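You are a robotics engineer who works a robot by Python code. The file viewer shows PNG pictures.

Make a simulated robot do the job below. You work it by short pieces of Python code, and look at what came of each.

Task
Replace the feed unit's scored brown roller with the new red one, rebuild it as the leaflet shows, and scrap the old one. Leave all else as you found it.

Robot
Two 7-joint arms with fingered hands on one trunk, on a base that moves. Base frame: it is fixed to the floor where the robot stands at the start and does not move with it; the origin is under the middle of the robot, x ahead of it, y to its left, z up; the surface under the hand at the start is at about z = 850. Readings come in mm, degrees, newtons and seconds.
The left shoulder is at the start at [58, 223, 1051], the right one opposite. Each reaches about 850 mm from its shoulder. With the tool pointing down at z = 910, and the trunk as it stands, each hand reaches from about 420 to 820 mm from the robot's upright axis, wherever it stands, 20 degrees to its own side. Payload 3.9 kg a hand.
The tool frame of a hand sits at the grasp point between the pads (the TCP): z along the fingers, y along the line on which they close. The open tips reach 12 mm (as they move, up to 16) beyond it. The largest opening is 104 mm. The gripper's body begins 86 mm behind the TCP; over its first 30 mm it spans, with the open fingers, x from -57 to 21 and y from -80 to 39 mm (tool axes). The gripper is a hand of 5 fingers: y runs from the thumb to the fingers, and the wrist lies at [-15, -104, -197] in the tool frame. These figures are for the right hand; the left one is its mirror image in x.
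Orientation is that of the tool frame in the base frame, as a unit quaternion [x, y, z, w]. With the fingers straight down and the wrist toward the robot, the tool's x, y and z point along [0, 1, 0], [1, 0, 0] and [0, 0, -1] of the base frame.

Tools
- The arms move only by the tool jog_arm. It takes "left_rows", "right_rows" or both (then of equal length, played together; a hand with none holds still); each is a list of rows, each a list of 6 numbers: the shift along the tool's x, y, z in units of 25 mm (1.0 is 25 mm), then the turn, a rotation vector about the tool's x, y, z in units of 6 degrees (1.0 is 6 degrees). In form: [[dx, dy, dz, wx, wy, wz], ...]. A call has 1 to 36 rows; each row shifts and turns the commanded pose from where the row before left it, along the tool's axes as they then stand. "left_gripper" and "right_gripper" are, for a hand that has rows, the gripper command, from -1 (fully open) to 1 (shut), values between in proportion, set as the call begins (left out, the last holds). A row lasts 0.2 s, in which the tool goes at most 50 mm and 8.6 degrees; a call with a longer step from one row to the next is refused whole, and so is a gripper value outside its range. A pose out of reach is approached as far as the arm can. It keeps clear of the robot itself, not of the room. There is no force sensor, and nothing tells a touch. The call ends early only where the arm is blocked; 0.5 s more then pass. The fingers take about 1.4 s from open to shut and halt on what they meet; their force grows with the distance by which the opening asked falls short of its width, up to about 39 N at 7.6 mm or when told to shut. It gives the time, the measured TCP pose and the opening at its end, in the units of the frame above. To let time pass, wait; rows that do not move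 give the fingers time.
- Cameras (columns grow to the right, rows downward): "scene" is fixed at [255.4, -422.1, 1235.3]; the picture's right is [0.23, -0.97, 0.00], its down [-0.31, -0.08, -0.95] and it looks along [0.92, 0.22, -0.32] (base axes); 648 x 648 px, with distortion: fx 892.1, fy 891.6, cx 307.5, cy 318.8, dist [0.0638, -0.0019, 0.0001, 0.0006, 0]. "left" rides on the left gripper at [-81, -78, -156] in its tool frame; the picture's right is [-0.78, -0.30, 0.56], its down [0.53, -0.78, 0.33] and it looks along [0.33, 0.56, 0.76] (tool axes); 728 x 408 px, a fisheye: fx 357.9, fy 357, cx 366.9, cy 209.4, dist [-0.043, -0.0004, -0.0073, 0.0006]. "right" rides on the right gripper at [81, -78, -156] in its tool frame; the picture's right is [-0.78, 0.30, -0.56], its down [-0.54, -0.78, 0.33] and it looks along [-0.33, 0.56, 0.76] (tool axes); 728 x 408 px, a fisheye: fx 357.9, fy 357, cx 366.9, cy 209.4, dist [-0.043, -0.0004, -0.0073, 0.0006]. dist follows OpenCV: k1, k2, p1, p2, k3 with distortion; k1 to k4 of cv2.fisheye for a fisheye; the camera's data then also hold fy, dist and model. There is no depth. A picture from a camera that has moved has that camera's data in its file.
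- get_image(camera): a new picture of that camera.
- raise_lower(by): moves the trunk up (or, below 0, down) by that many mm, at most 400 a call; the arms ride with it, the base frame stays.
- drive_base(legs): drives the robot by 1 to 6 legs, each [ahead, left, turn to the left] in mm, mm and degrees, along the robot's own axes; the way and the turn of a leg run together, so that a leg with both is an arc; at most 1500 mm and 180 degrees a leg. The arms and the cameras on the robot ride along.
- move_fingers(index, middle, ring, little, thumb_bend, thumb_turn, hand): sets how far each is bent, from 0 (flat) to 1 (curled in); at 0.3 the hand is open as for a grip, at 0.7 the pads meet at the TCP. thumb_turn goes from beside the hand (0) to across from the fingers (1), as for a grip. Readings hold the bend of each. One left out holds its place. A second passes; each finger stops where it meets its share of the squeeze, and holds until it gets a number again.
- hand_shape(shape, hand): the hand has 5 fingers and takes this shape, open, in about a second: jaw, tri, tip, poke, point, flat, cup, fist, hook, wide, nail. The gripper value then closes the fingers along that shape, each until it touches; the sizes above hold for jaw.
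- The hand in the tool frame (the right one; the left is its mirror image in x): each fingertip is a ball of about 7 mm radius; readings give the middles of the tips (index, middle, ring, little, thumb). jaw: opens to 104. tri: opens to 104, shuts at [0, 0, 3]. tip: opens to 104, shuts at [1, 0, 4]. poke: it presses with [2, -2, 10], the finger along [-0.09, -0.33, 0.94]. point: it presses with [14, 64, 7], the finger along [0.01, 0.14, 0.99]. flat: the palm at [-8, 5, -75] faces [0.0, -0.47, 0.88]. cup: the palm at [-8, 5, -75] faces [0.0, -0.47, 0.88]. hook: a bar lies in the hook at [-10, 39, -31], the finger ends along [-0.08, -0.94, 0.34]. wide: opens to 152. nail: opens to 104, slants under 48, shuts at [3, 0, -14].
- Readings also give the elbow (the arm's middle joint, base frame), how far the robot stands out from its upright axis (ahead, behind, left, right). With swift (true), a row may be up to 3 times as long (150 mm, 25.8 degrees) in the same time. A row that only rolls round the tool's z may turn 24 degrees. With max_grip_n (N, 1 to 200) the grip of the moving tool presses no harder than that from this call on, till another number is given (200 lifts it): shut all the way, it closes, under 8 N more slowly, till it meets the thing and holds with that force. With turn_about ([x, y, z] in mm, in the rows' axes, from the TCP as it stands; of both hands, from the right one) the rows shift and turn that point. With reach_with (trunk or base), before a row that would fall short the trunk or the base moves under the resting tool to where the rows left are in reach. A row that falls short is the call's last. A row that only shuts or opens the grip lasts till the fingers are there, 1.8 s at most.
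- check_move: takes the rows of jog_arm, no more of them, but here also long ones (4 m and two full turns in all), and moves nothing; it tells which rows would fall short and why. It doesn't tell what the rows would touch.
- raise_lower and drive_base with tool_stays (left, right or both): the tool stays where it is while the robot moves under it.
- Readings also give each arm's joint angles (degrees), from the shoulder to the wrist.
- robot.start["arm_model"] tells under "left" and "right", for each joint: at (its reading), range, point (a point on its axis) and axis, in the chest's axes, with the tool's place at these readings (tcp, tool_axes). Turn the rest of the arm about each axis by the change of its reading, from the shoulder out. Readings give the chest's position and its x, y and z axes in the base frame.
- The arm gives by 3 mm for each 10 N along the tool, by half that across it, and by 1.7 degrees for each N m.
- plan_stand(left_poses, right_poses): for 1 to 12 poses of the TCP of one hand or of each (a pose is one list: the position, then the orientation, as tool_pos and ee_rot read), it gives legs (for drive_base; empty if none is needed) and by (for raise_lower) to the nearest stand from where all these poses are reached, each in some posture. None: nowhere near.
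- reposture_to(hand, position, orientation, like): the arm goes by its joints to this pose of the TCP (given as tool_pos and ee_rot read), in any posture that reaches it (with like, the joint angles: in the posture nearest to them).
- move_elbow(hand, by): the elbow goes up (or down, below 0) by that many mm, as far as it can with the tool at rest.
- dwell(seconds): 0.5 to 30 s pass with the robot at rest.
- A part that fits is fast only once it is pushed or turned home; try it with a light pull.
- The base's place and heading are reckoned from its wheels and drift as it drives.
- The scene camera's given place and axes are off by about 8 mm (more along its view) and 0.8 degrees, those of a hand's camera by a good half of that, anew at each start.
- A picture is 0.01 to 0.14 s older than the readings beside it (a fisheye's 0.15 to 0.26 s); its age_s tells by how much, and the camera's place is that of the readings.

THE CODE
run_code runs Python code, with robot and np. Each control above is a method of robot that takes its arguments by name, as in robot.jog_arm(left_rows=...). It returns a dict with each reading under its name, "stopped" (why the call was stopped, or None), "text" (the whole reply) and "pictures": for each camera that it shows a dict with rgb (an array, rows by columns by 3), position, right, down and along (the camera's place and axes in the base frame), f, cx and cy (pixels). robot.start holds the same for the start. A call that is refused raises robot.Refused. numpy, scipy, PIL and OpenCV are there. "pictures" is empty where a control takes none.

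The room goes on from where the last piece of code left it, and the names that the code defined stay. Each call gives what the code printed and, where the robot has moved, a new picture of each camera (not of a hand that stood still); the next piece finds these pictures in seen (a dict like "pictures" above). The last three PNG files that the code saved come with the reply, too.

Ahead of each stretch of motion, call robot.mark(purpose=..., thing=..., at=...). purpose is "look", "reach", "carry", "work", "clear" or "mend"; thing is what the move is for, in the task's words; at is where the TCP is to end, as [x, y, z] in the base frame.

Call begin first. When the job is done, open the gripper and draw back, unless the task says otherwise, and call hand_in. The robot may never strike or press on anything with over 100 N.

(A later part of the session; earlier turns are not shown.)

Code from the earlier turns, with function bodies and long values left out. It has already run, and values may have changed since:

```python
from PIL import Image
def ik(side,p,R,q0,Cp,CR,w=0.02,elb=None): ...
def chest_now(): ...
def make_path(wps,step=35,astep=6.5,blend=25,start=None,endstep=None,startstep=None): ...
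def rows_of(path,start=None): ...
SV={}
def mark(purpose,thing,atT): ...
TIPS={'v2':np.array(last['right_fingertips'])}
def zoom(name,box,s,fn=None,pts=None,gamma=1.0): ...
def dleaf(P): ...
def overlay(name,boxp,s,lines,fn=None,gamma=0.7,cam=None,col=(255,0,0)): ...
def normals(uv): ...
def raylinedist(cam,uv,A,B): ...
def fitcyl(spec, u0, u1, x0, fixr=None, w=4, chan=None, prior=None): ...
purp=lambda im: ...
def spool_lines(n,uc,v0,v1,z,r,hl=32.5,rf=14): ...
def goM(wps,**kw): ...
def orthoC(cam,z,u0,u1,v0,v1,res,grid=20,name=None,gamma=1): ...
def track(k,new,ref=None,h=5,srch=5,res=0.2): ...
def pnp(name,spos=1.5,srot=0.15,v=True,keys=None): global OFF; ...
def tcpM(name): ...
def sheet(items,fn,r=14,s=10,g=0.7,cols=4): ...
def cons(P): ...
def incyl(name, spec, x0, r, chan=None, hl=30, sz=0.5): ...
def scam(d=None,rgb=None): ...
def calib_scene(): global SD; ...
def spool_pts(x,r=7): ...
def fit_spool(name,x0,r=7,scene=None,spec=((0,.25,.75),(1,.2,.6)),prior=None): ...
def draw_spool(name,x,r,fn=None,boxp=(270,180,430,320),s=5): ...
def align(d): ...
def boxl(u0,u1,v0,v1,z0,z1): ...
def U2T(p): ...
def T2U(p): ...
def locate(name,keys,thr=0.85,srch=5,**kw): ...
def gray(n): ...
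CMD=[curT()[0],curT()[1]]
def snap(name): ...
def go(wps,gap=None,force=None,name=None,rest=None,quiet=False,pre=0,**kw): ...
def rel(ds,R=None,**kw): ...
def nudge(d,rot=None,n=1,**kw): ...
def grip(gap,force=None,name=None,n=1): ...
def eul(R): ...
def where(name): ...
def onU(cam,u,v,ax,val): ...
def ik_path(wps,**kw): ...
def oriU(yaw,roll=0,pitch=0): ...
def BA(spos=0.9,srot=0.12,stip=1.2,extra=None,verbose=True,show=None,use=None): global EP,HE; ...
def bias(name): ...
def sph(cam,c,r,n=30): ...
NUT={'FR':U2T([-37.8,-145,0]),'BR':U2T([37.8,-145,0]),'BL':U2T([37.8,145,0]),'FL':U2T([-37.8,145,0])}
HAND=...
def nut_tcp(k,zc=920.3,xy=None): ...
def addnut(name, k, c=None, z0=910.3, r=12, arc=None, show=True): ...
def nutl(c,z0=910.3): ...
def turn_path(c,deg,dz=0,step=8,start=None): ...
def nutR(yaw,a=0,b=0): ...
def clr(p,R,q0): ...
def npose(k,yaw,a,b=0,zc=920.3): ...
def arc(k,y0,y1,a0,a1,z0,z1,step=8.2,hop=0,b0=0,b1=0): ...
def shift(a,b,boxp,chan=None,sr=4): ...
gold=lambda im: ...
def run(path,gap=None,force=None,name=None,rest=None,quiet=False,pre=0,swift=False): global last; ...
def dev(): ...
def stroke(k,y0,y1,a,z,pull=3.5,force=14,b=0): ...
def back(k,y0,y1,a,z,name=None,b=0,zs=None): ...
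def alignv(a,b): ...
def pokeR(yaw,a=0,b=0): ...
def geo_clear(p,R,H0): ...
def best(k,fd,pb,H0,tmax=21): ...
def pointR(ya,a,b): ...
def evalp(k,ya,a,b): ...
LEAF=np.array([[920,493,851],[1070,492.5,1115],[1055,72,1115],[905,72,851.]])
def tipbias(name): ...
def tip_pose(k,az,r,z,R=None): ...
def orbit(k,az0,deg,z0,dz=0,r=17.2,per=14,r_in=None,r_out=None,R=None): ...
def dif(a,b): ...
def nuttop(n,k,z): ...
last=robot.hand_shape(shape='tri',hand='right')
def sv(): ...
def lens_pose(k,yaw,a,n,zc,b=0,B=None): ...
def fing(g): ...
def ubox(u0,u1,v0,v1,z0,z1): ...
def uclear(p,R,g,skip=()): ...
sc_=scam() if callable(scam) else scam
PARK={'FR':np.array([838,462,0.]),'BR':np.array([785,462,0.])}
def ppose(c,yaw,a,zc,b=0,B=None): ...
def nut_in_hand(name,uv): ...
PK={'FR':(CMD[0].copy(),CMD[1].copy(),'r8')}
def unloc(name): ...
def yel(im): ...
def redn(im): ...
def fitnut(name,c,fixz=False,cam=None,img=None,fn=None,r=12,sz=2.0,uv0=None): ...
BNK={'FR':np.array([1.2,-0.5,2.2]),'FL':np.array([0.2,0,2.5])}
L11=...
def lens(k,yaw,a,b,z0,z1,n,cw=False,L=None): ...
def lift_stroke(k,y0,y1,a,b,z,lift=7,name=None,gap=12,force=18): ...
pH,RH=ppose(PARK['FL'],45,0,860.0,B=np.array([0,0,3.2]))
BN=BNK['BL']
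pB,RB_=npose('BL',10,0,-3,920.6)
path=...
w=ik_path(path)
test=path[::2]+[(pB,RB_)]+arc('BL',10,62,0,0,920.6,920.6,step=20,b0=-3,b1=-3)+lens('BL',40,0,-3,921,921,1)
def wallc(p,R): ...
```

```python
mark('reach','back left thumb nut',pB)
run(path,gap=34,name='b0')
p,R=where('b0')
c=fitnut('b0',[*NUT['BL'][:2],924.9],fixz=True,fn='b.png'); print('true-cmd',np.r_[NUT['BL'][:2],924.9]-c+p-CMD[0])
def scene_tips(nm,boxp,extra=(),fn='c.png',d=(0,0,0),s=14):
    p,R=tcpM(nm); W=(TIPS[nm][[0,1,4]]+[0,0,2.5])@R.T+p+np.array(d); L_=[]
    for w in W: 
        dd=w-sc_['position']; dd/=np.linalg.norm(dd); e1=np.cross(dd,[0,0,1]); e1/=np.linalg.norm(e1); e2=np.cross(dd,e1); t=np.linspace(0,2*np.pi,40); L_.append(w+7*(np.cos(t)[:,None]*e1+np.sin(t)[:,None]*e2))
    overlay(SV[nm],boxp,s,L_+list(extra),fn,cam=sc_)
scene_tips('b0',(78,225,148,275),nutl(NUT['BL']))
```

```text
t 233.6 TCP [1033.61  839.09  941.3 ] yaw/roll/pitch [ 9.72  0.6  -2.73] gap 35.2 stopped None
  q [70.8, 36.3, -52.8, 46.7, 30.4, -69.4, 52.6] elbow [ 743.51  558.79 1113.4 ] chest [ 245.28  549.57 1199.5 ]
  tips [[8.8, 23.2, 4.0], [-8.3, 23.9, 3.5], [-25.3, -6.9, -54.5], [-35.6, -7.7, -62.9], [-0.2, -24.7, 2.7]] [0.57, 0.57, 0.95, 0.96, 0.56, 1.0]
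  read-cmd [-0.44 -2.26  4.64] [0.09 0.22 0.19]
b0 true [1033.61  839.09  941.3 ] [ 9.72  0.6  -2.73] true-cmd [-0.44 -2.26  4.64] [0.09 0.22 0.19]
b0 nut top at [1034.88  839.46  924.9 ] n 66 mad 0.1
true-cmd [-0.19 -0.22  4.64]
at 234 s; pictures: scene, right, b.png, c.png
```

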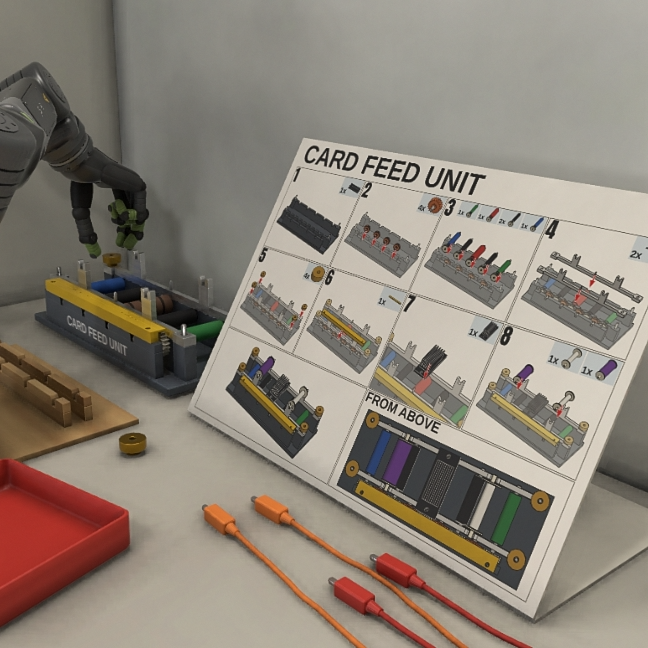

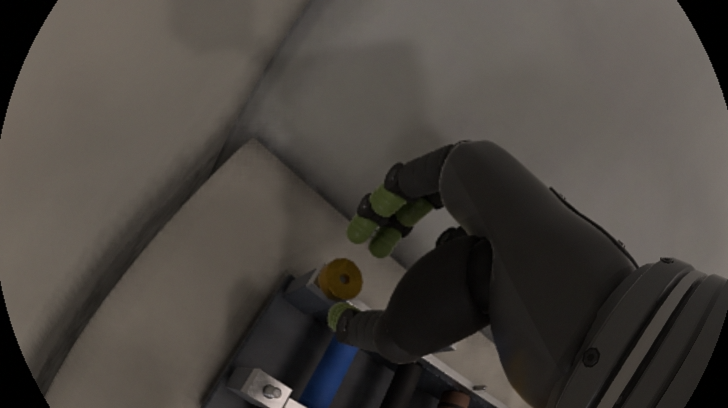

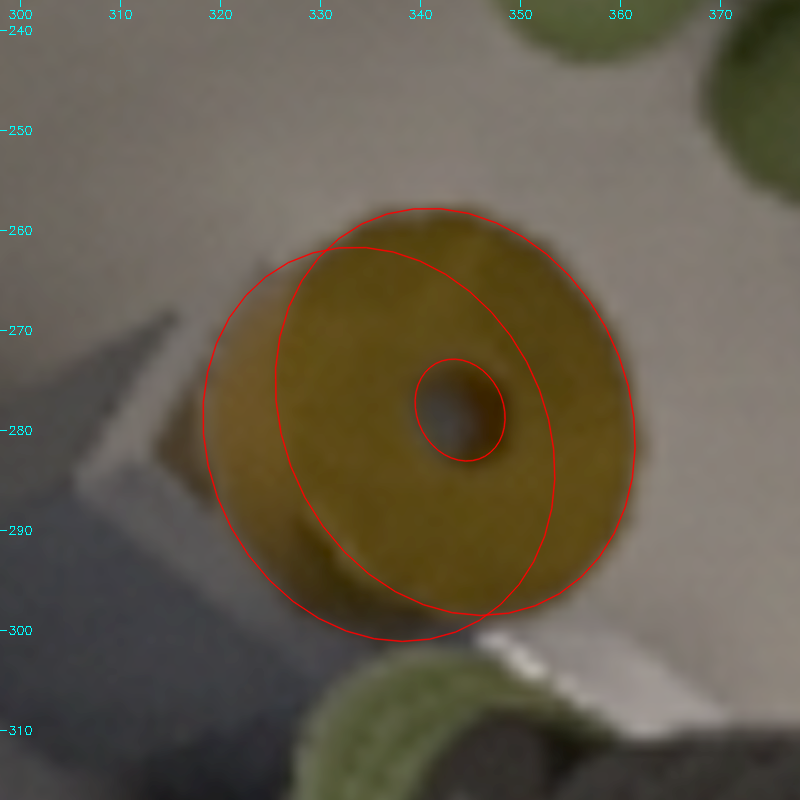

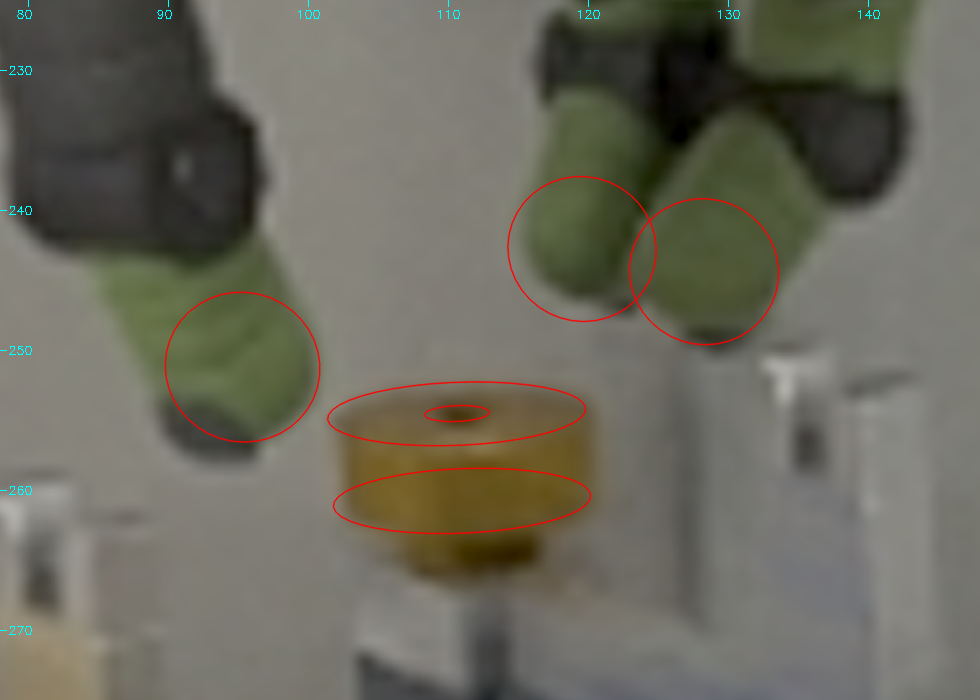

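```python
BNK['BL']=np.array([0,-0.2,3.8]); BN=BNK['BL']
go([npose('BL',10,0,-3,920.8)],step=10,endstep=3,quiet=True)
mark('work','back left thumb nut',npose('BL',40,0,-3,923)[0])
run(arc('BL',10,42,0,0,920.8,921,step=10,b0=-3,b1=-3),gap=10,force=18,pre=3,swift=True,quiet=True)
print(last['right_finger_gap'],last['right_fingertips'],dev())
BLB=(102,254,122,268)
P=lens('BL',40,0,-2,921.3,922.2,3); P[0]=lens_pose('BL',40,0,(-9,-8),921.2,-2)
run([lens_pose('BL',41,0,(-8,0),921.2,-2)]+P,gap=29,pre=2,quiet=True); s=sv(); print('rise',-shift(SV['b0'],s,BLB,gold,sr=6)[1]/0.72,dev())
SV['b1']=s; zoom(s,(78,225,148,285),14,'c.png')
```

```text
16.4 [[10.0, 15.2, 3.9], [-8.8, 12.8, 2.7], [-25.3, -3.6, -65.5], [-37.4, -4.8, -71.1], [-0.5, -16.3, 2.1]] [ 1.4  -2.28  2.34]
rise 0.9444444444444445 [-1.59 -3.26  3.02]
at 246 s; pictures: scene, right, c.png
```

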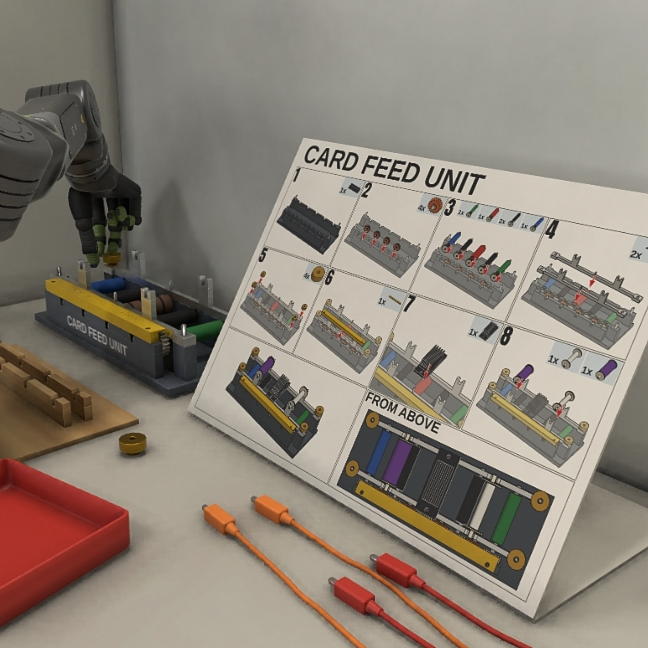

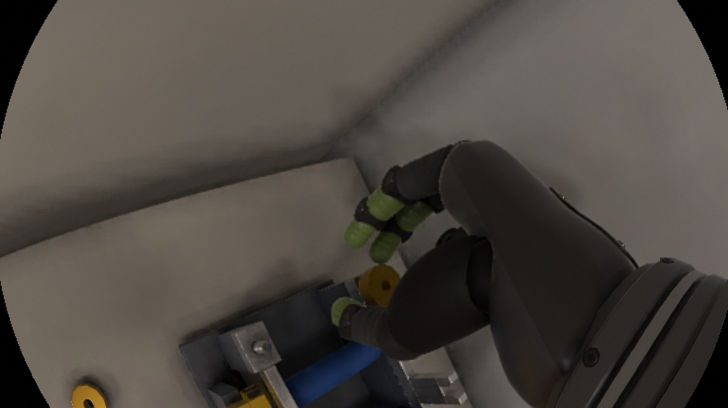

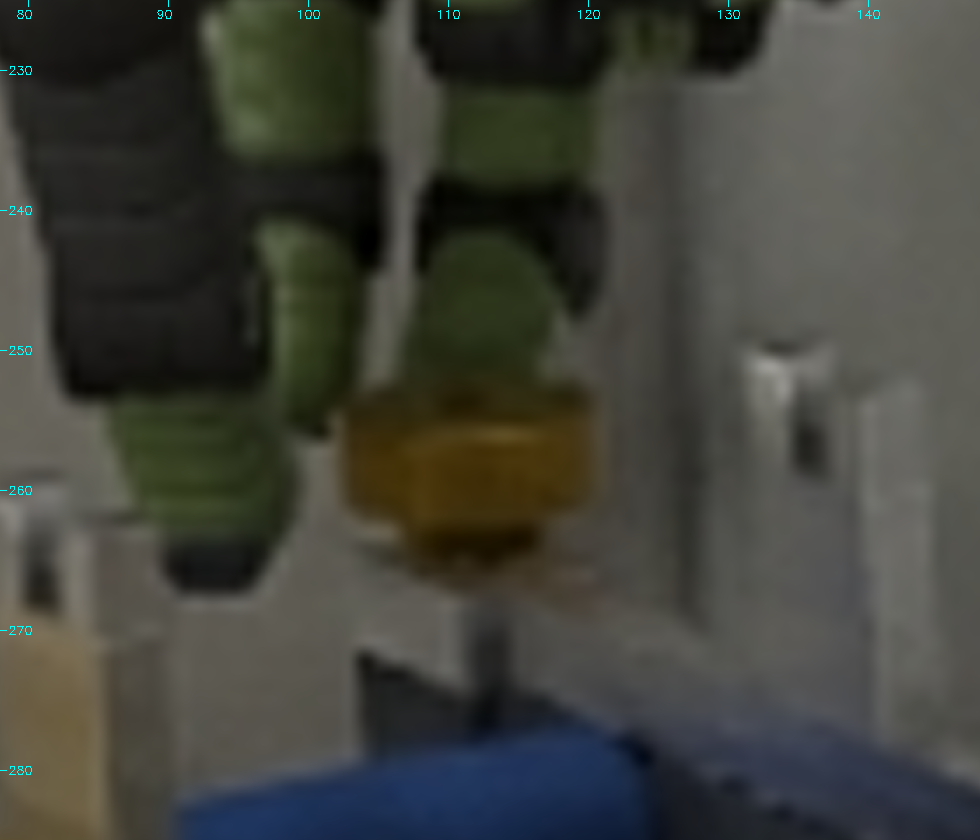

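```python
def rise(ref,s,boxp,sc): return -shift(SV[ref],s,boxp,gold,sr=6)[1]/sc
run(lens('BL',40,0,-2,922.2,923.2,3),quiet=True); s=sv(); r1_=rise('b0',s,BLB,0.72); print(r1_,rise('b1',s,BLB,0.72))
n=int(np.clip(np.ceil((3.05-r1_)/0.37),1,3)); print(n)
run(lens('BL',40,0,-2,923.2,923.6,n),quiet=True); s=sv(); print(rise('b0',s,BLB,0.72),rise('b1',s,BLB,0.72))
SV['b2']=s; zoom(s,(78,225,148,285),14,'c.png')
```

```text
2.125 1.1250000000000002
3
2.736111111111111 1.7083333333333335
at 260 s; pictures: scene, c.png
```

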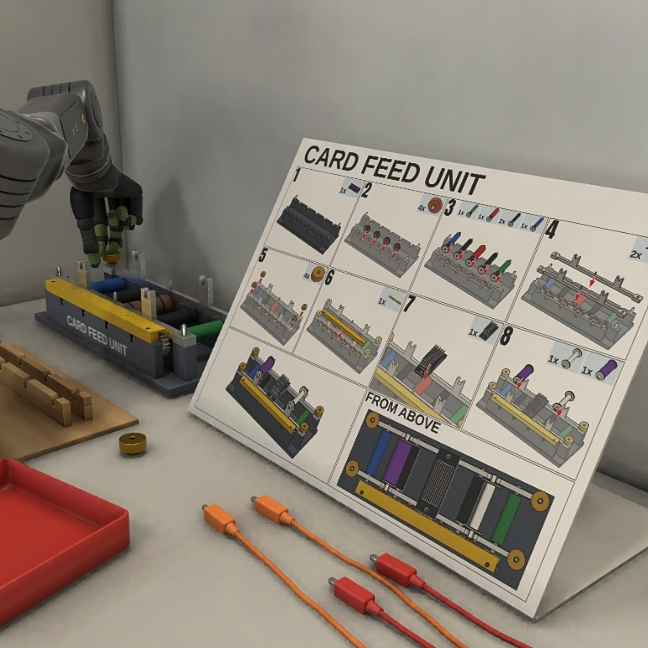

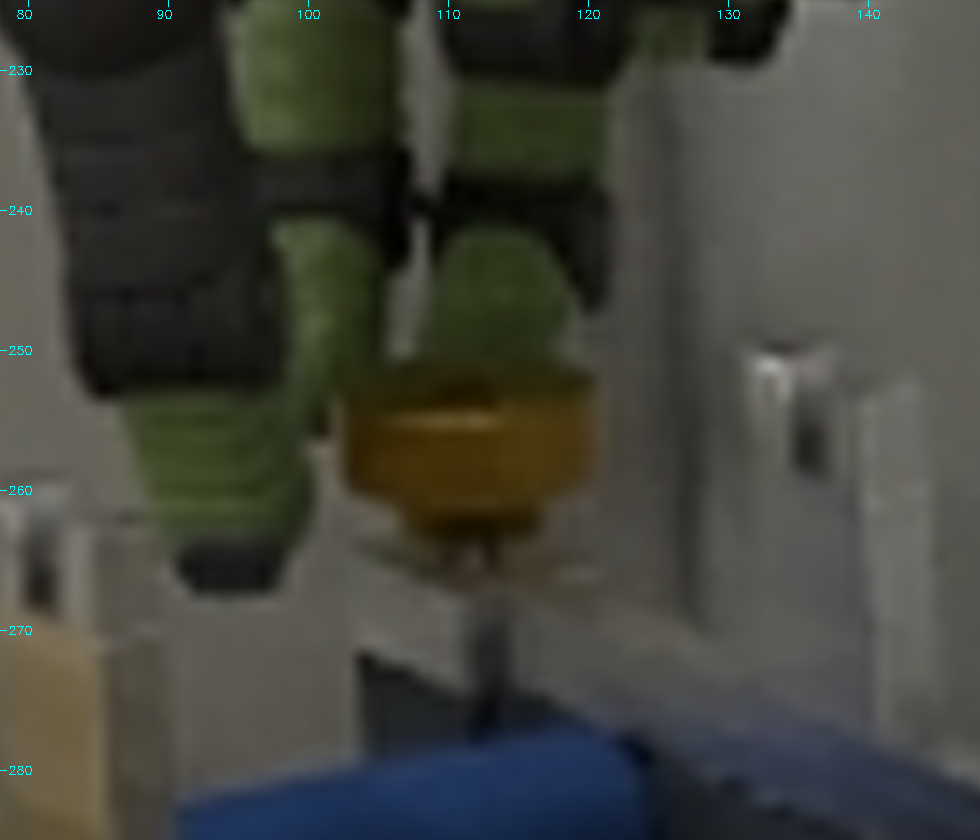

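```python
path=[lens_pose('BL',36,0,(-8,0),923,-2)]+arc('BL',30,7,0,0,922.5,922,step=14,b0=-2,b1=-2)
print([wallc(*w) for w in path[-2:]])
run(path,swift=True,quiet=True)
lift_stroke('BL',7,62,0,-2,922,lift=6,name='b3',gap=10)
zoom(SV['b3'],(78,225,148,285),14,'c.png'); zoom('b3',(290,200,430,330),7,'b.png',gamma=0.7)
```

```text
[(35, 1, 30, 13), (35, 1, 20, 13)]
t 264.7 TCP [1034.12  839.93  931.5 ] yaw/roll/pitch [61.96  1.99 -0.68] gap 16.6 stopped None
  q [72.0, 37.4, -42.9, 30.0, 69.0, -57.0, -26.7] elbow [ 750.39  556.27 1123.1 ] chest [ 245.68  548.64 1198.4 ]
  tips [[8.2, 15.0, 4.0], [-7.9, 13.4, 3.5], [-25.2, -4.7, -66.5], [-37.4, -5.8, -70.4], [-0.9, -15.8, 3.1]] [0.63, 0.65, 1.0, 1.0, 0.63, 1.0]
  read-cmd [-0.64 -1.07  1.72] [0.23 0.26 0.43]
at 265 s; pictures: scene, right, c.png, b.png
```

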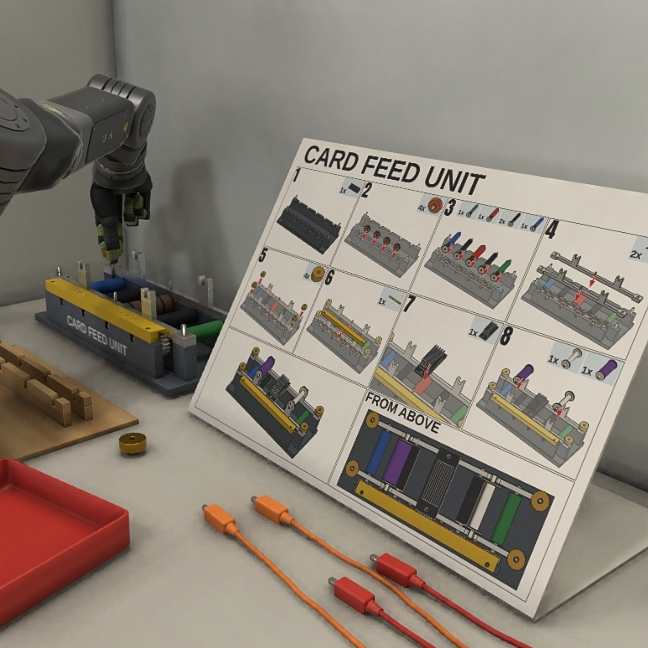

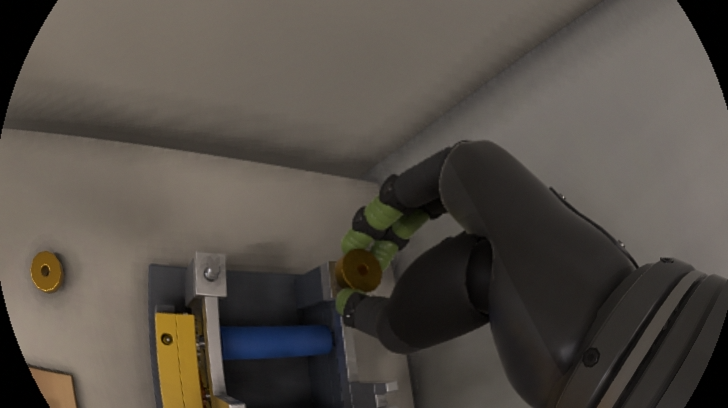

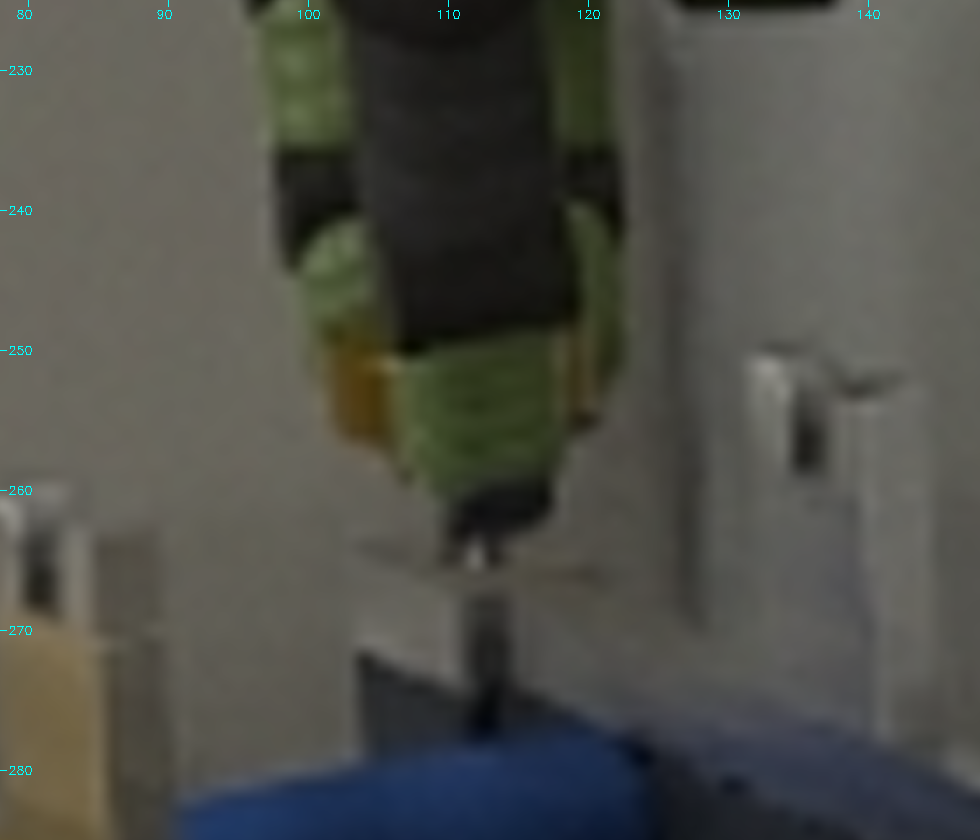

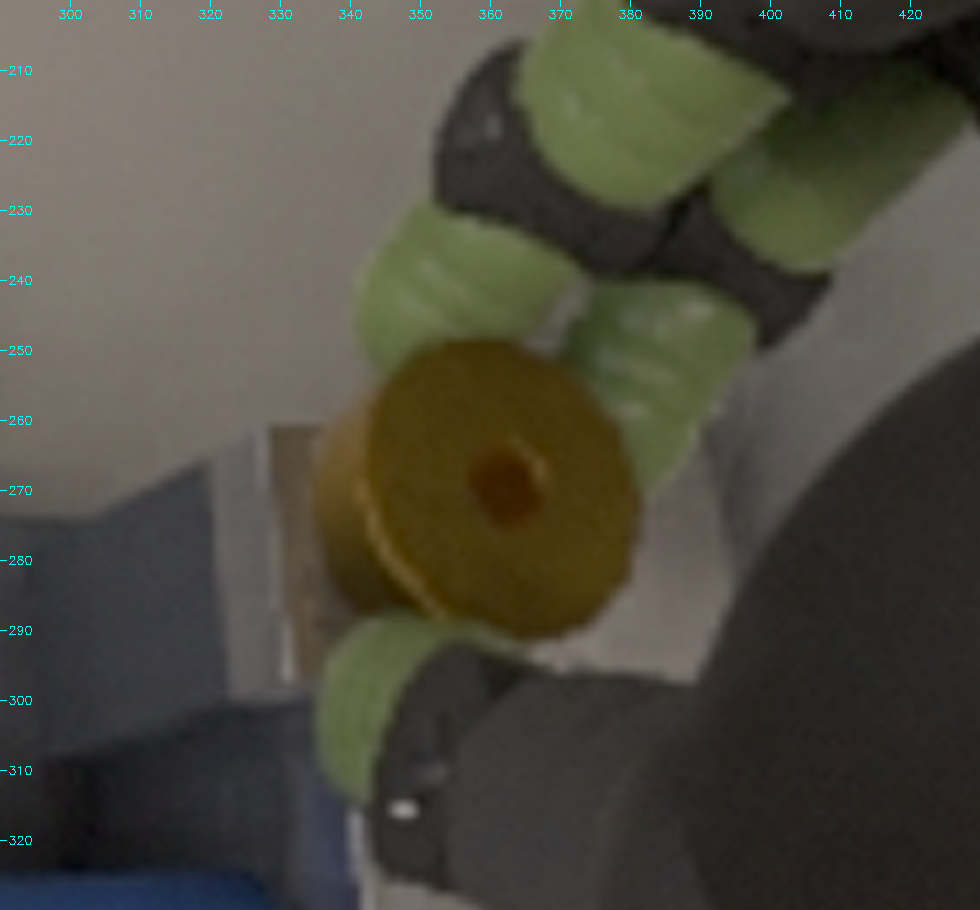

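```python
pH,RH=ppose(PARK['BL'],45,0,858.6,b=-2,B=np.array([0,0,3.2]))
path=make_path([(CMD[0]+[0,0,28],None),(np.array([890,845,950.]),nutR(50,0,-2)),(pH+[0,0,32],RH),(pH,RH)],start=CMD,step=38,astep=8,blend=25,startstep=6,endstep=3)
w=ik_path(path); cl=[uclear(p+BN,R,20,('nutBL',))[0] for p,R in path]; print(cl); assert w[1]>12 and min(cl)>10
mark('carry','back left thumb nut',pH)
run(path,quiet=True)
mark('clear','back left thumb nut',CMD[0]+[0,0,40])
grip(35,name='b4',n=3); PK['BL']=(CMD[0].copy(),CMD[1].copy(),'b4')
zoom('b4',(290,200,430,330),7,'b.png',gamma=0.7)
```

```text
11 rows; leaflet 174 wall 16 ikerr 0.0 end q [ 44.  47. -51.  99.  30. -71.  54.] elbow [ 734.  453. 1035.]
[np.float64(19.2), np.float64(34.7), np.float64(24.0), np.float64(17.7), np.float64(19.3), np.float64(40.4), np.float64(60.5), np.float64(82.2), np.float64(98.5), np.float64(99.2), np.float64(99.2)]
t 270.2 TCP [797.39 844.75 862.6 ] yaw/roll/pitch [44.95  1.26 -1.38] gap 36.0 stopped None
  q [46.6, 48.7, -53.8, 99.5, 31.7, -69.8, 54.7] elbow [ 740.75  457.01 1045.7 ] chest [ 243.27  548.78 1198.2 ]
  tips [[9.0, 23.9, 4.2], [-9.1, 24.6, 3.7], [-25.6, -7.3, -54.3], [-36.7, -7.9, -62.2], [-0.2, -28.9, 2.6]] [0.56, 0.57, 0.95, 0.96, 0.55, 1.0]
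  read-cmd [-0.04  0.31  1.62] [-0.15  0.04  0.41]
at 270 s; pictures: scene, right, b.png
```

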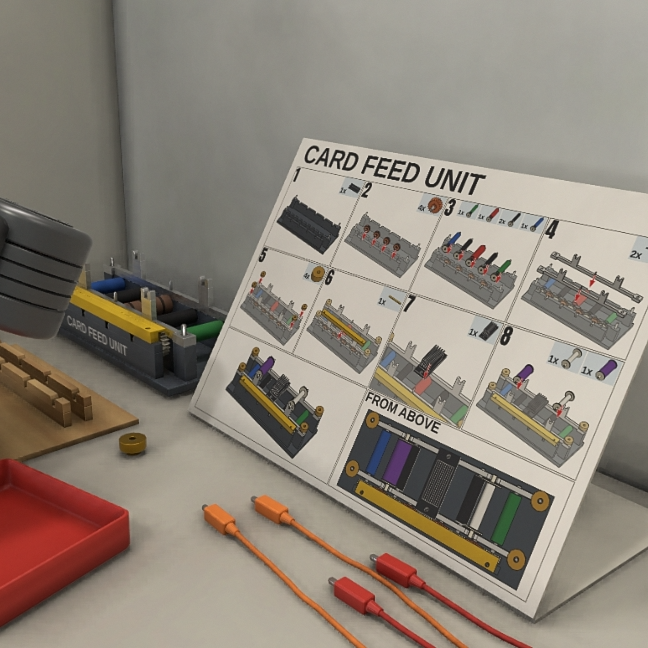

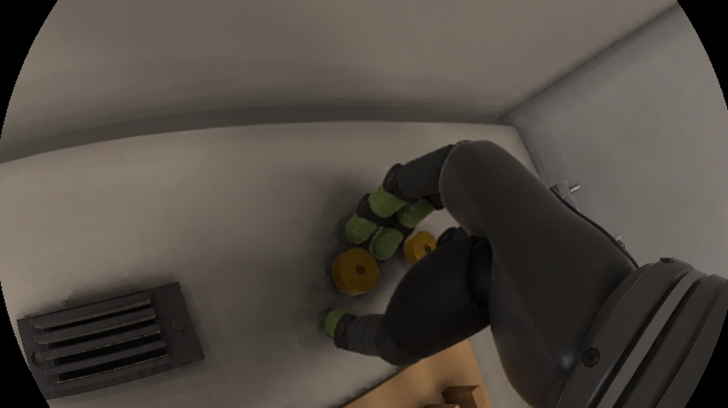

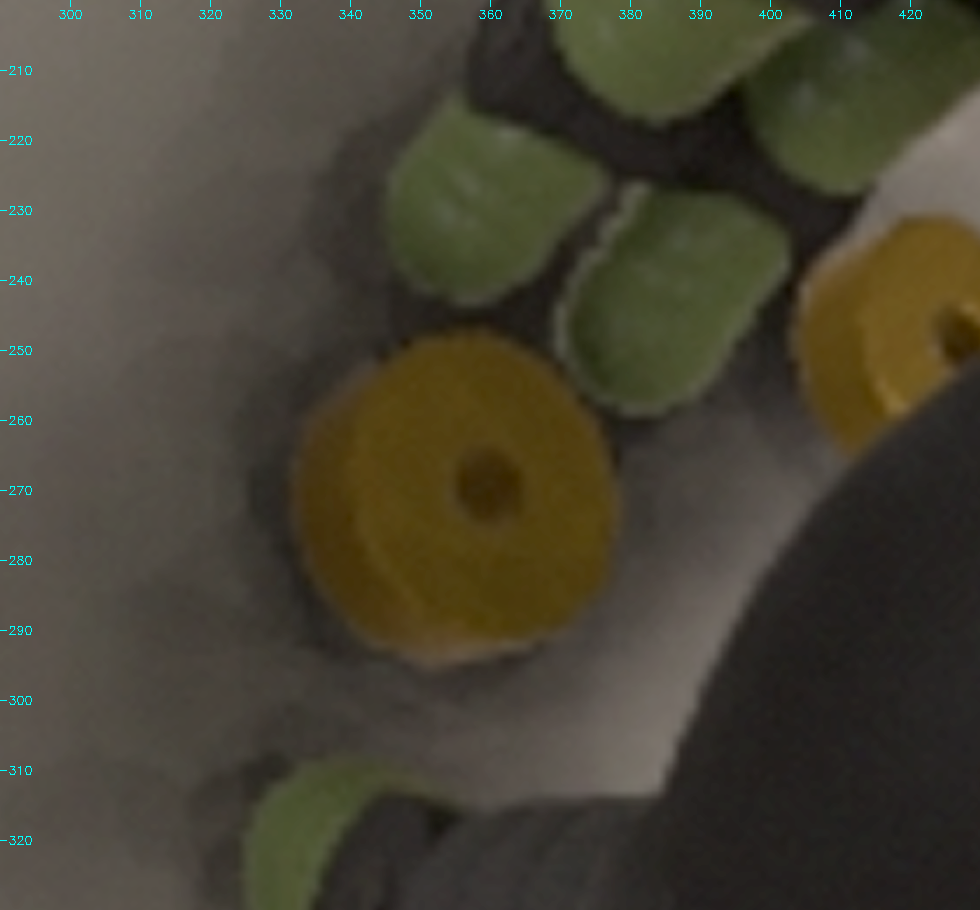

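```python
BNK['BR']=np.array([1.0,-0.5,2.5]); BN=BNK['BR']
c_,r_=chest_now(); q00=np.array([33,79,-36,100,44,-90,75.])
def evalk(k,ya,a,b,zc=921.5,L=None,g=29):
    L=L11[[0,3,4,5,9,10]] if L is None else L; q=q00.copy(); res=[]
    for n in L:
        p,R=lens_pose(k,ya,a,n,zc,b); q,e,pts=ik('right',p,R,q,c_,r_); p=p+BN
        H=HAND[:,:3]@R.T+p; dl=dleaf(H)-HAND[:,3]; da=(dleaf(np.linspace(pts[3],pts[5],10))-np.linspace(68,50,10)).min()
        o=uclear(p,R,g,('nut'+k,'nutFR','nutFL'))[2]
        res.append((dl.min(),dl.argmin(),da,min(o['postBR'],o['postFR']),o['blk'+k],wallc(p,R)[0],e))
    res=np.array(res); i=res[:,0].argmin()
    return 'ya %d a %d b %d: leaf %.0f (s%d) arm %.0f post %.0f blk %.1f wall %.0f err %.1f q %s'%(ya,a,b,res[i,0],res[i,1],res[:,2].min(),res[:,3].min(),res[:,4].min(),res[:,5].min(),res[:,6].max(),q.round(0))
for ya in (-60,-45,-30,-15,0,15,30):
    for a,b in ((-8,0),(-14,0),(-10,-8),(-10,8)):
        print(evalk('BR',ya,a,b))
```

```text
ya -60 a -8 b 0: leaf -3 (s2) arm 97 post -1 blk 3.1 wall 2 err 0.0 q [  65.   50.  -45.   42.   25. -105.   91.]
ya -60 a -14 b 0: leaf 0 (s3) arm 97 post -3 blk 3.1 wall -10 err 0.0 q [  73.   44.  -52.   26.   24. -102.   84.]
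ya -60 a -10 b -8: leaf 2 (s2) arm 111 post -5 blk 0.1 wall 7 err 0.0 q [  70.   48.  -61.   39.   28. -105.   95.]
ya -60 a -10 b 8: leaf -8 (s3) arm 78 post 3 blk 1.1 wall -12 err 0.0 q [  69.   49.  -44.   35.   29. -103.   85.]
ya -45 a -8 b 0: leaf -7 (s3) arm 98 post 10 blk 3.4 wall 21 err 0.0 q [  59.   56.  -43.   56.   27. -102.   84.]
ya -45 a -14 b 0: leaf 3 (s3) arm 98 post 7 blk 3.3 wall 17 err 0.0 q [  64.   51.  -47.   47.   25. -103.   78.]
ya -45 a -10 b -8: leaf 1 (s2) arm 111 post 9 blk 0.6 wall 26 err 0.0 q [  59.   54.  -47.   57.   20. -104.   86.]
ya -45 a -10 b 8: leaf -6 (s3) arm 79 post 10 blk 1.2 wall 14 err 0.0 q [  63.   54.  -43.   48.   32. -101.   77.]
ya -30 a -8 b 0: leaf -4 (s3) arm 96 post 21 blk 3.5 wall 18 err 0.0 q [ 53.  61. -41.  67.  30. -96.  76.]
ya -30 a -14 b 0: leaf 5 (s3) arm 99 post 18 blk 2.8 wall 15 err 0.0 q [ 57.  57. -45.  60.  28. -99.  71.]
ya -30 a -10 b -8: leaf 2 (s2) arm 111 post 20 blk 0.6 wall 24 err 0.0 q [ 52.  60. -44.  70.  23. -98.  80.]
ya -30 a -10 b 8: leaf 1 (s3) arm 78 post 21 blk 0.6 wall 10 err 0.0 q [ 57.  59. -41.  58.  35. -96.  68.]
ya -15 a -8 b 0: leaf 0 (s3) arm 91 post 29 blk 2.9 wall 19 err 0.0 q [ 47.  66. -39.  75.  35. -88.  67.]
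ya -15 a -14 b 0: leaf 9 (s3) arm 97 post 27 blk 2.1 wall 17 err 0.0 q [ 51.  63. -43.  71.  31. -92.  63.]
ya -15 a -10 b -8: leaf 1 (s3) arm 108 post 21 blk 0.1 wall 27 err 0.0 q [ 45.  66. -42.  80.  27. -89.  73.]
ya -15 a -10 b 8: leaf 3 (s7) arm 75 post 30 blk -0.2 wall 11 err 0.0 q [ 53.  63. -40.  66.  39. -90.  58.]
ya 0 a -8 b 0: leaf 1 (s7) arm 81 post 27 blk 2.8 wall 23 err 0.0 q [ 41.  72. -38.  81.  40. -78.  58.]
ya 0 a -14 b 0: leaf 14 (s7) arm 91 post 28 blk 2.6 wall 23 err 0.0 q [ 45.  68. -41.  79.  36. -83.  55.]
ya 0 a -10 b -8: leaf 2 (s3) arm 98 post 27 blk -0.3 wall 32 err 0.0 q [ 38.  73. -40.  87.  31. -77.  66.]
ya 0 a -10 b 8: leaf 3 (s7) arm 68 post 27 blk 0.4 wall 14 err 0.0 q [ 48.  67. -38.  72.  44. -83.  48.]
ya 15 a -8 b 0: leaf -3 (s7) arm 70 post 20 blk 3.1 wall 21 err 0.0 q [ 36.  77. -36.  84.  48. -66.  46.]
ya 15 a -14 b 0: leaf 10 (s7) arm 81 post 18 blk 3.1 wall 23 err 0.0 q [ 39.  74. -39.  84.  42. -72.  45.]
ya 15 a -10 b -8: leaf 2 (s7) arm 85 post 20 blk 0.1 wall 31 err 0.0 q [ 32.  80. -39.  91.  38. -62.  58.]
ya 15 a -10 b 8: leaf 6 (s7) arm 60 post 20 blk 1.7 wall 14 err 0.0 q [ 43.  71. -36.  76.  50. -75.  36.]
ya 30 a -8 b 0: leaf -4 (s7) arm 58 post 12 blk 3.5 wall 24 err 0.0 q [ 31.  82. -35.  85.  58. -54.  31.]
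ya 30 a -14 b 0: leaf 7 (s7) arm 69 post 9 blk 3.5 wall 28 err 0.0 q [ 34.  80. -37.  87.  50. -59.  33.]
ya 30 a -10 b -8: leaf -6 (s7) arm 72 post 13 blk 0.7 wall 33 err 0.0 q [ 28.  87. -41.  92.  47. -45.  47.]
ya 30 a -10 b 8: leaf 4 (s8) arm 50 post 10 blk 2.5 wall 18 err 0.0 q [ 38.  75. -34.  78.  58. -68.  21.]
at 270 s; pictures: none, as the robot has not moved
```

```python
print(LEAF)
E=np.linspace(LEAF[0],LEAF[3],30) if abs(LEAF[3][1]-LEAF[0][1])<20 else np.linspace(LEAF[0],LEAF[1],30)
ims=[]
for n in ('r1','r2','r5','r7'):
    ims.append(overlay(n,(280,0,728,408),1.6,[E],gamma=0.8))
Image.fromarray(np.vstack([np.hstack(ims[:2]),np.hstack(ims[2:])])).save('a.png')
overlay(SV['b4'],(170,120,330,430),4,[E],'c.png',cam=sc_)
```

```text
[[ 920.   493.   851. ]
 [1070.   492.5 1115. ]
 [1055.    72.  1115. ]
 [ 905.    72.   851. ]]
at 270 s; pictures: a.png, c.png
```

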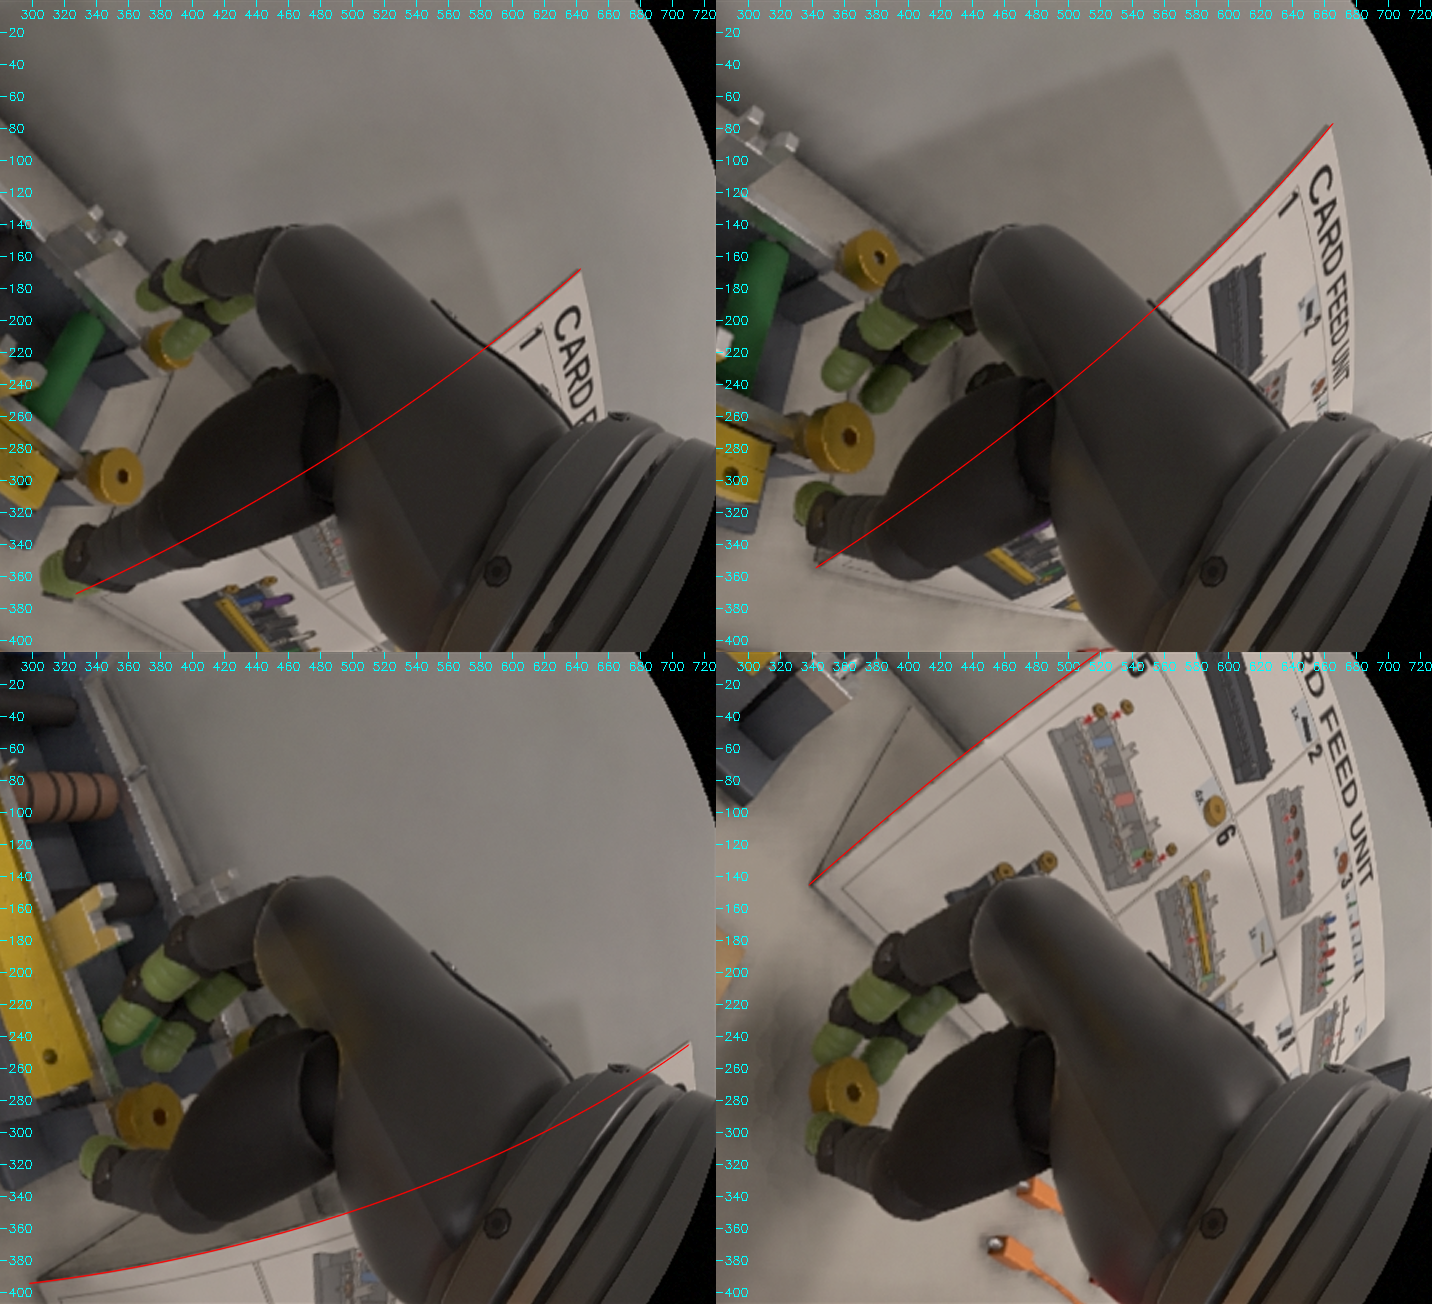

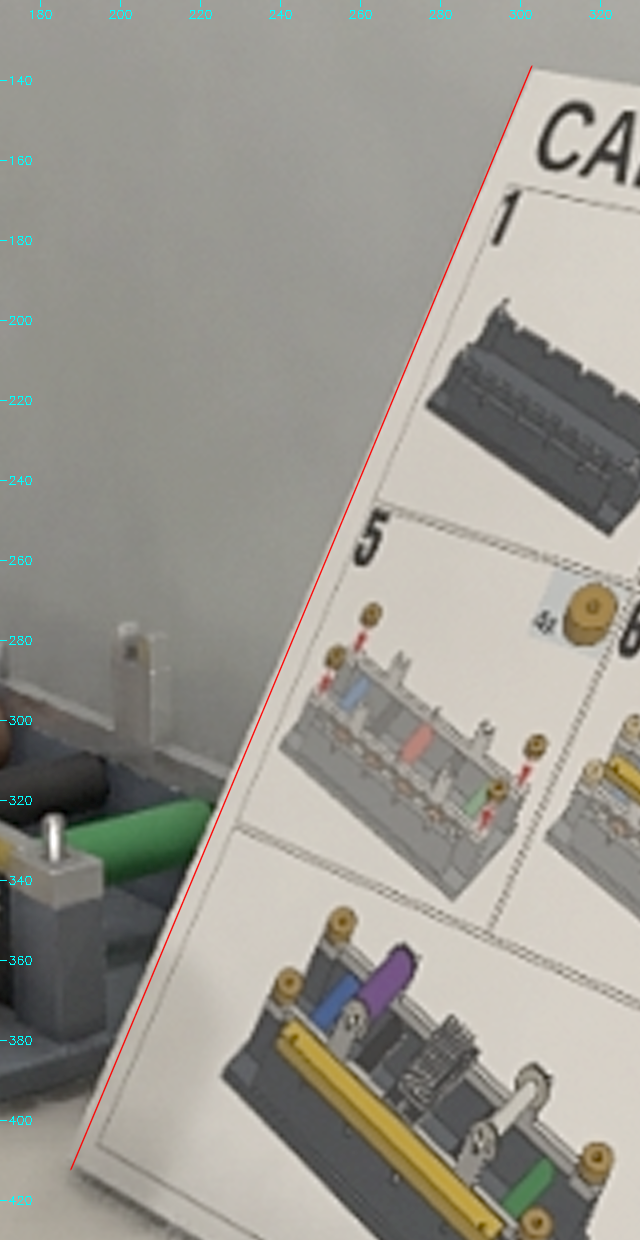

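```python
def slens_pose(k,yaw,a0,n,zc,b=0,sl=0.33):
    a=a0-sl*n[0]; xf=np.clip(n[0],-8.5,8.5)*np.clip((n[1]+4)/10,0,1)
    return lens_pose(k,yaw,a,n,zc+xf*np.sin(np.radians(-a))*0.8,b)
def slens(k,yaw,a,b,z0,z1,n,cw=False,sl=0.33):
    L=L11
    if cw: L=np.r_[L[-2::-1],L[-1:]]
    N=len(L)*n
    return [slens_pose(k,yaw,a,L[i%len(L)],z0+(z1-z0)*(i+1)/N,b,sl) for i in range(N)]
def evalP(P,k,g=29):
    q=q00.copy(); res=[]
    for p,R in P:
        q,e,pts=ik('right',p,R,q,c_,r_); p=p+BN
        H=HAND[:,:3]@R.T+p; dl=dleaf(H)-HAND[:,3]; da=(dleaf(np.linspace(pts[3],pts[5],10))-np.linspace(68,50,10)).min()
        o=uclear(p,R,g,('nut'+k,'nutFR','nutFL'))[2]
        res.append((dl.min(),dl.argmin(),da,min(o['postBR'],o['postFR']),min(o['blk'+k],o['brail'],o['frail']),wallc(p,R)[0],e,o['guard']))
    res=np.array(res); i=res[:,0].argmin()
    return 'leaf %.0f (s%d) arm %.0f post %.0f blk %.1f wall %.0f err %.1f guard %.1f q %s'%(res[i,0],res[i,1],res[:,2].min(),res[:,3].min(),res[:,4].min(),res[:,5].min(),res[:,6].max(),res[:,7].min(),q.round(0))
for ya in (-10,0,10,20):
    for a in (-11,-13): print(ya,a,evalP(slens('BR',ya,a,0,921.3,921.3,1),'BR'))
for a in (-10,-13):
    for ya in (-45,-30,-15,0,15,30,45): print('stroke',a,ya,evalP([npose('BR',ya,a,0,921.3)],'BR',33))
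```

```text
-10 -11 leaf 15 (s3) arm 96 post 31 blk 2.7 wall 20 err 0.0 guard 38.1 q [ 43.  69. -37.  78.  38. -82.  66.]
-10 -13 leaf 19 (s3) arm 98 post 30 blk 2.7 wall 20 err 0.0 guard 38.1 q [ 44.  68. -38.  77.  36. -84.  65.]
0 -11 leaf 20 (s3) arm 92 post 27 blk 2.4 wall 23 err 0.0 guard 36.0 q [ 39.  73. -36.  81.  42. -75.  59.]
0 -13 leaf 23 (s3) arm 96 post 27 blk 2.2 wall 23 err 0.0 guard 35.8 q [ 40.  72. -37.  81.  41. -77.  58.]
10 -11 leaf 18 (s7) arm 85 post 24 blk 2.0 wall 23 err 0.0 guard 34.6 q [ 36.  77. -36.  83.  47. -67.  51.]
10 -13 leaf 23 (s7) arm 90 post 24 blk 1.7 wall 23 err 0.0 guard 34.3 q [ 37.  76. -36.  83.  45. -69.  51.]
20 -11 leaf 15 (s7) arm 78 post 18 blk 1.5 wall 24 err 0.0 guard 36.1 q [ 33.  80. -36.  84.  54. -59.  42.]
20 -13 leaf 20 (s7) arm 82 post 18 blk 1.0 wall 25 err 0.0 guard 35.6 q [ 34.  79. -36.  84.  51. -61.  42.]
stroke -10 -45 leaf 12 (s3) arm 108 post 26 blk 7.4 wall 38 err 0.0 guard 54.8 q [  56.   57.  -42.   60.   28. -105.   84.]
stroke -10 -30 leaf 15 (s3) arm 108 post 37 blk 8.6 wall 35 err 0.0 guard 48.8 q [ 50.  63. -40.  70.  31. -98.  76.]
stroke -10 -15 leaf 21 (s3) arm 107 post 43 blk 10.3 wall 35 err 0.0 guard 45.4 q [ 44.  68. -38.  77.  35. -89.  67.]
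stroke -10 0 leaf 22 (s7) arm 101 post 48 blk 10.3 wall 36 err 0.0 guard 45.9 q [ 39.  74. -37.  82.  40. -78.  58.]
stroke -10 15 leaf 20 (s7) arm 89 post 40 blk 8.4 wall 38 err 0.0 guard 50.1 q [ 34.  79. -36.  85.  48. -66.  46.]
stroke -10 30 leaf 19 (s7) arm 77 post 29 blk 7.5 wall 43 err 0.0 guard 57.3 q [ 30.  84. -36.  84.  58. -53.  30.]
stroke -10 45 leaf 11 (s8) arm 64 post 18 blk 4.1 wall 43 err 0.0 guard 66.0 q [ 28.  86. -36.  82.  73. -44.   8.]
stroke -13 -45 leaf 17 (s3) arm 109 post 25 blk 7.4 wall 36 err 0.0 guard 55.3 q [  59.   55.  -44.   56.   27. -106.   81.]
stroke -13 -30 leaf 20 (s3) arm 109 post 36 blk 8.6 wall 33 err 0.0 guard 49.1 q [  53.   61.  -42.   67.   30. -100.   73.]
stroke -13 -15 leaf 26 (s3) arm 110 post 42 blk 10.4 wall 34 err 0.0 guard 45.4 q [ 47.  66. -40.  75.  33. -91.  65.]
stroke -13 0 leaf 29 (s7) arm 106 post 48 blk 10.1 wall 36 err 0.0 guard 45.5 q [ 41.  72. -38.  81.  38. -81.  56.]
stroke -13 15 leaf 26 (s7) arm 95 post 39 blk 8.1 wall 39 err 0.0 guard 49.6 q [ 35.  77. -37.  85.  45. -69.  45.]
stroke -13 30 leaf 25 (s7) arm 83 post 28 blk 7.2 wall 45 err 0.0 guard 56.5 q [ 31.  83. -37.  85.  54. -56.  32.]
stroke -13 45 leaf 18 (s8) arm 70 post 17 blk 3.8 wall 46 err 0.0 guard 65.2 q [ 28.  86. -37.  83.  68. -45.  11.]
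at 270 s; pictures: none, as the robot has not moved
```

```python
pB,RB_=npose('BR',-22,-12,0,921.0)
path=make_path([(CMD[0]+[0,0,55],None),(np.array([960,660,990.]),nutR(-10,-10)),(pB+[-4,10,40],RB_),(pB+[0,0,13],RB_)],start=CMD,step=45,astep=8,blend=28,startstep=8)
w=ik_path(path); print([uclear(p+BN,R,35)[:2] for p,R in path[-9:]]); print([round(geo_clear(p+BN,R,HAND)) for p,R in path])
print(robot.check_move(right_rows=rows_of(path,start=CMD))['text'][:200])
```

```text
16 rows; leaflet 19 wall 19 ikerr 0.0 end q [ 53.  66. -45.  73.  35. -95.  71.] elbow [ 758.  380. 1118.]
[(np.float64(36.2), 'postFL'), (np.float64(31.9), 'postFL'), (np.float64(41.2), 'pinF'), (np.float64(43.3), 'postFR'), (np.float64(36.4), 'postFR'), (np.float64(23.6), 'postFR'), (np.float64(33.2), 'nutBR'), (np.float64(18.1), 'nutBR'), (np.float64(6.0), 'nutBR')]
[65, 66, 81, 100, 106, 114, 123, 133, 122, 98, 71, 35, 21, 18]
every row is in reach
right fingertips at the last pose, as now bent (base frame): [[1182.0, -154.0, 933.0], [1167.0, -164.0, 936.0], [1147.0, -139.0, 997.0], [1138.0, -144.0, 1007.0], [1146.0, -114.0
at 270 s; pictures: scene
```

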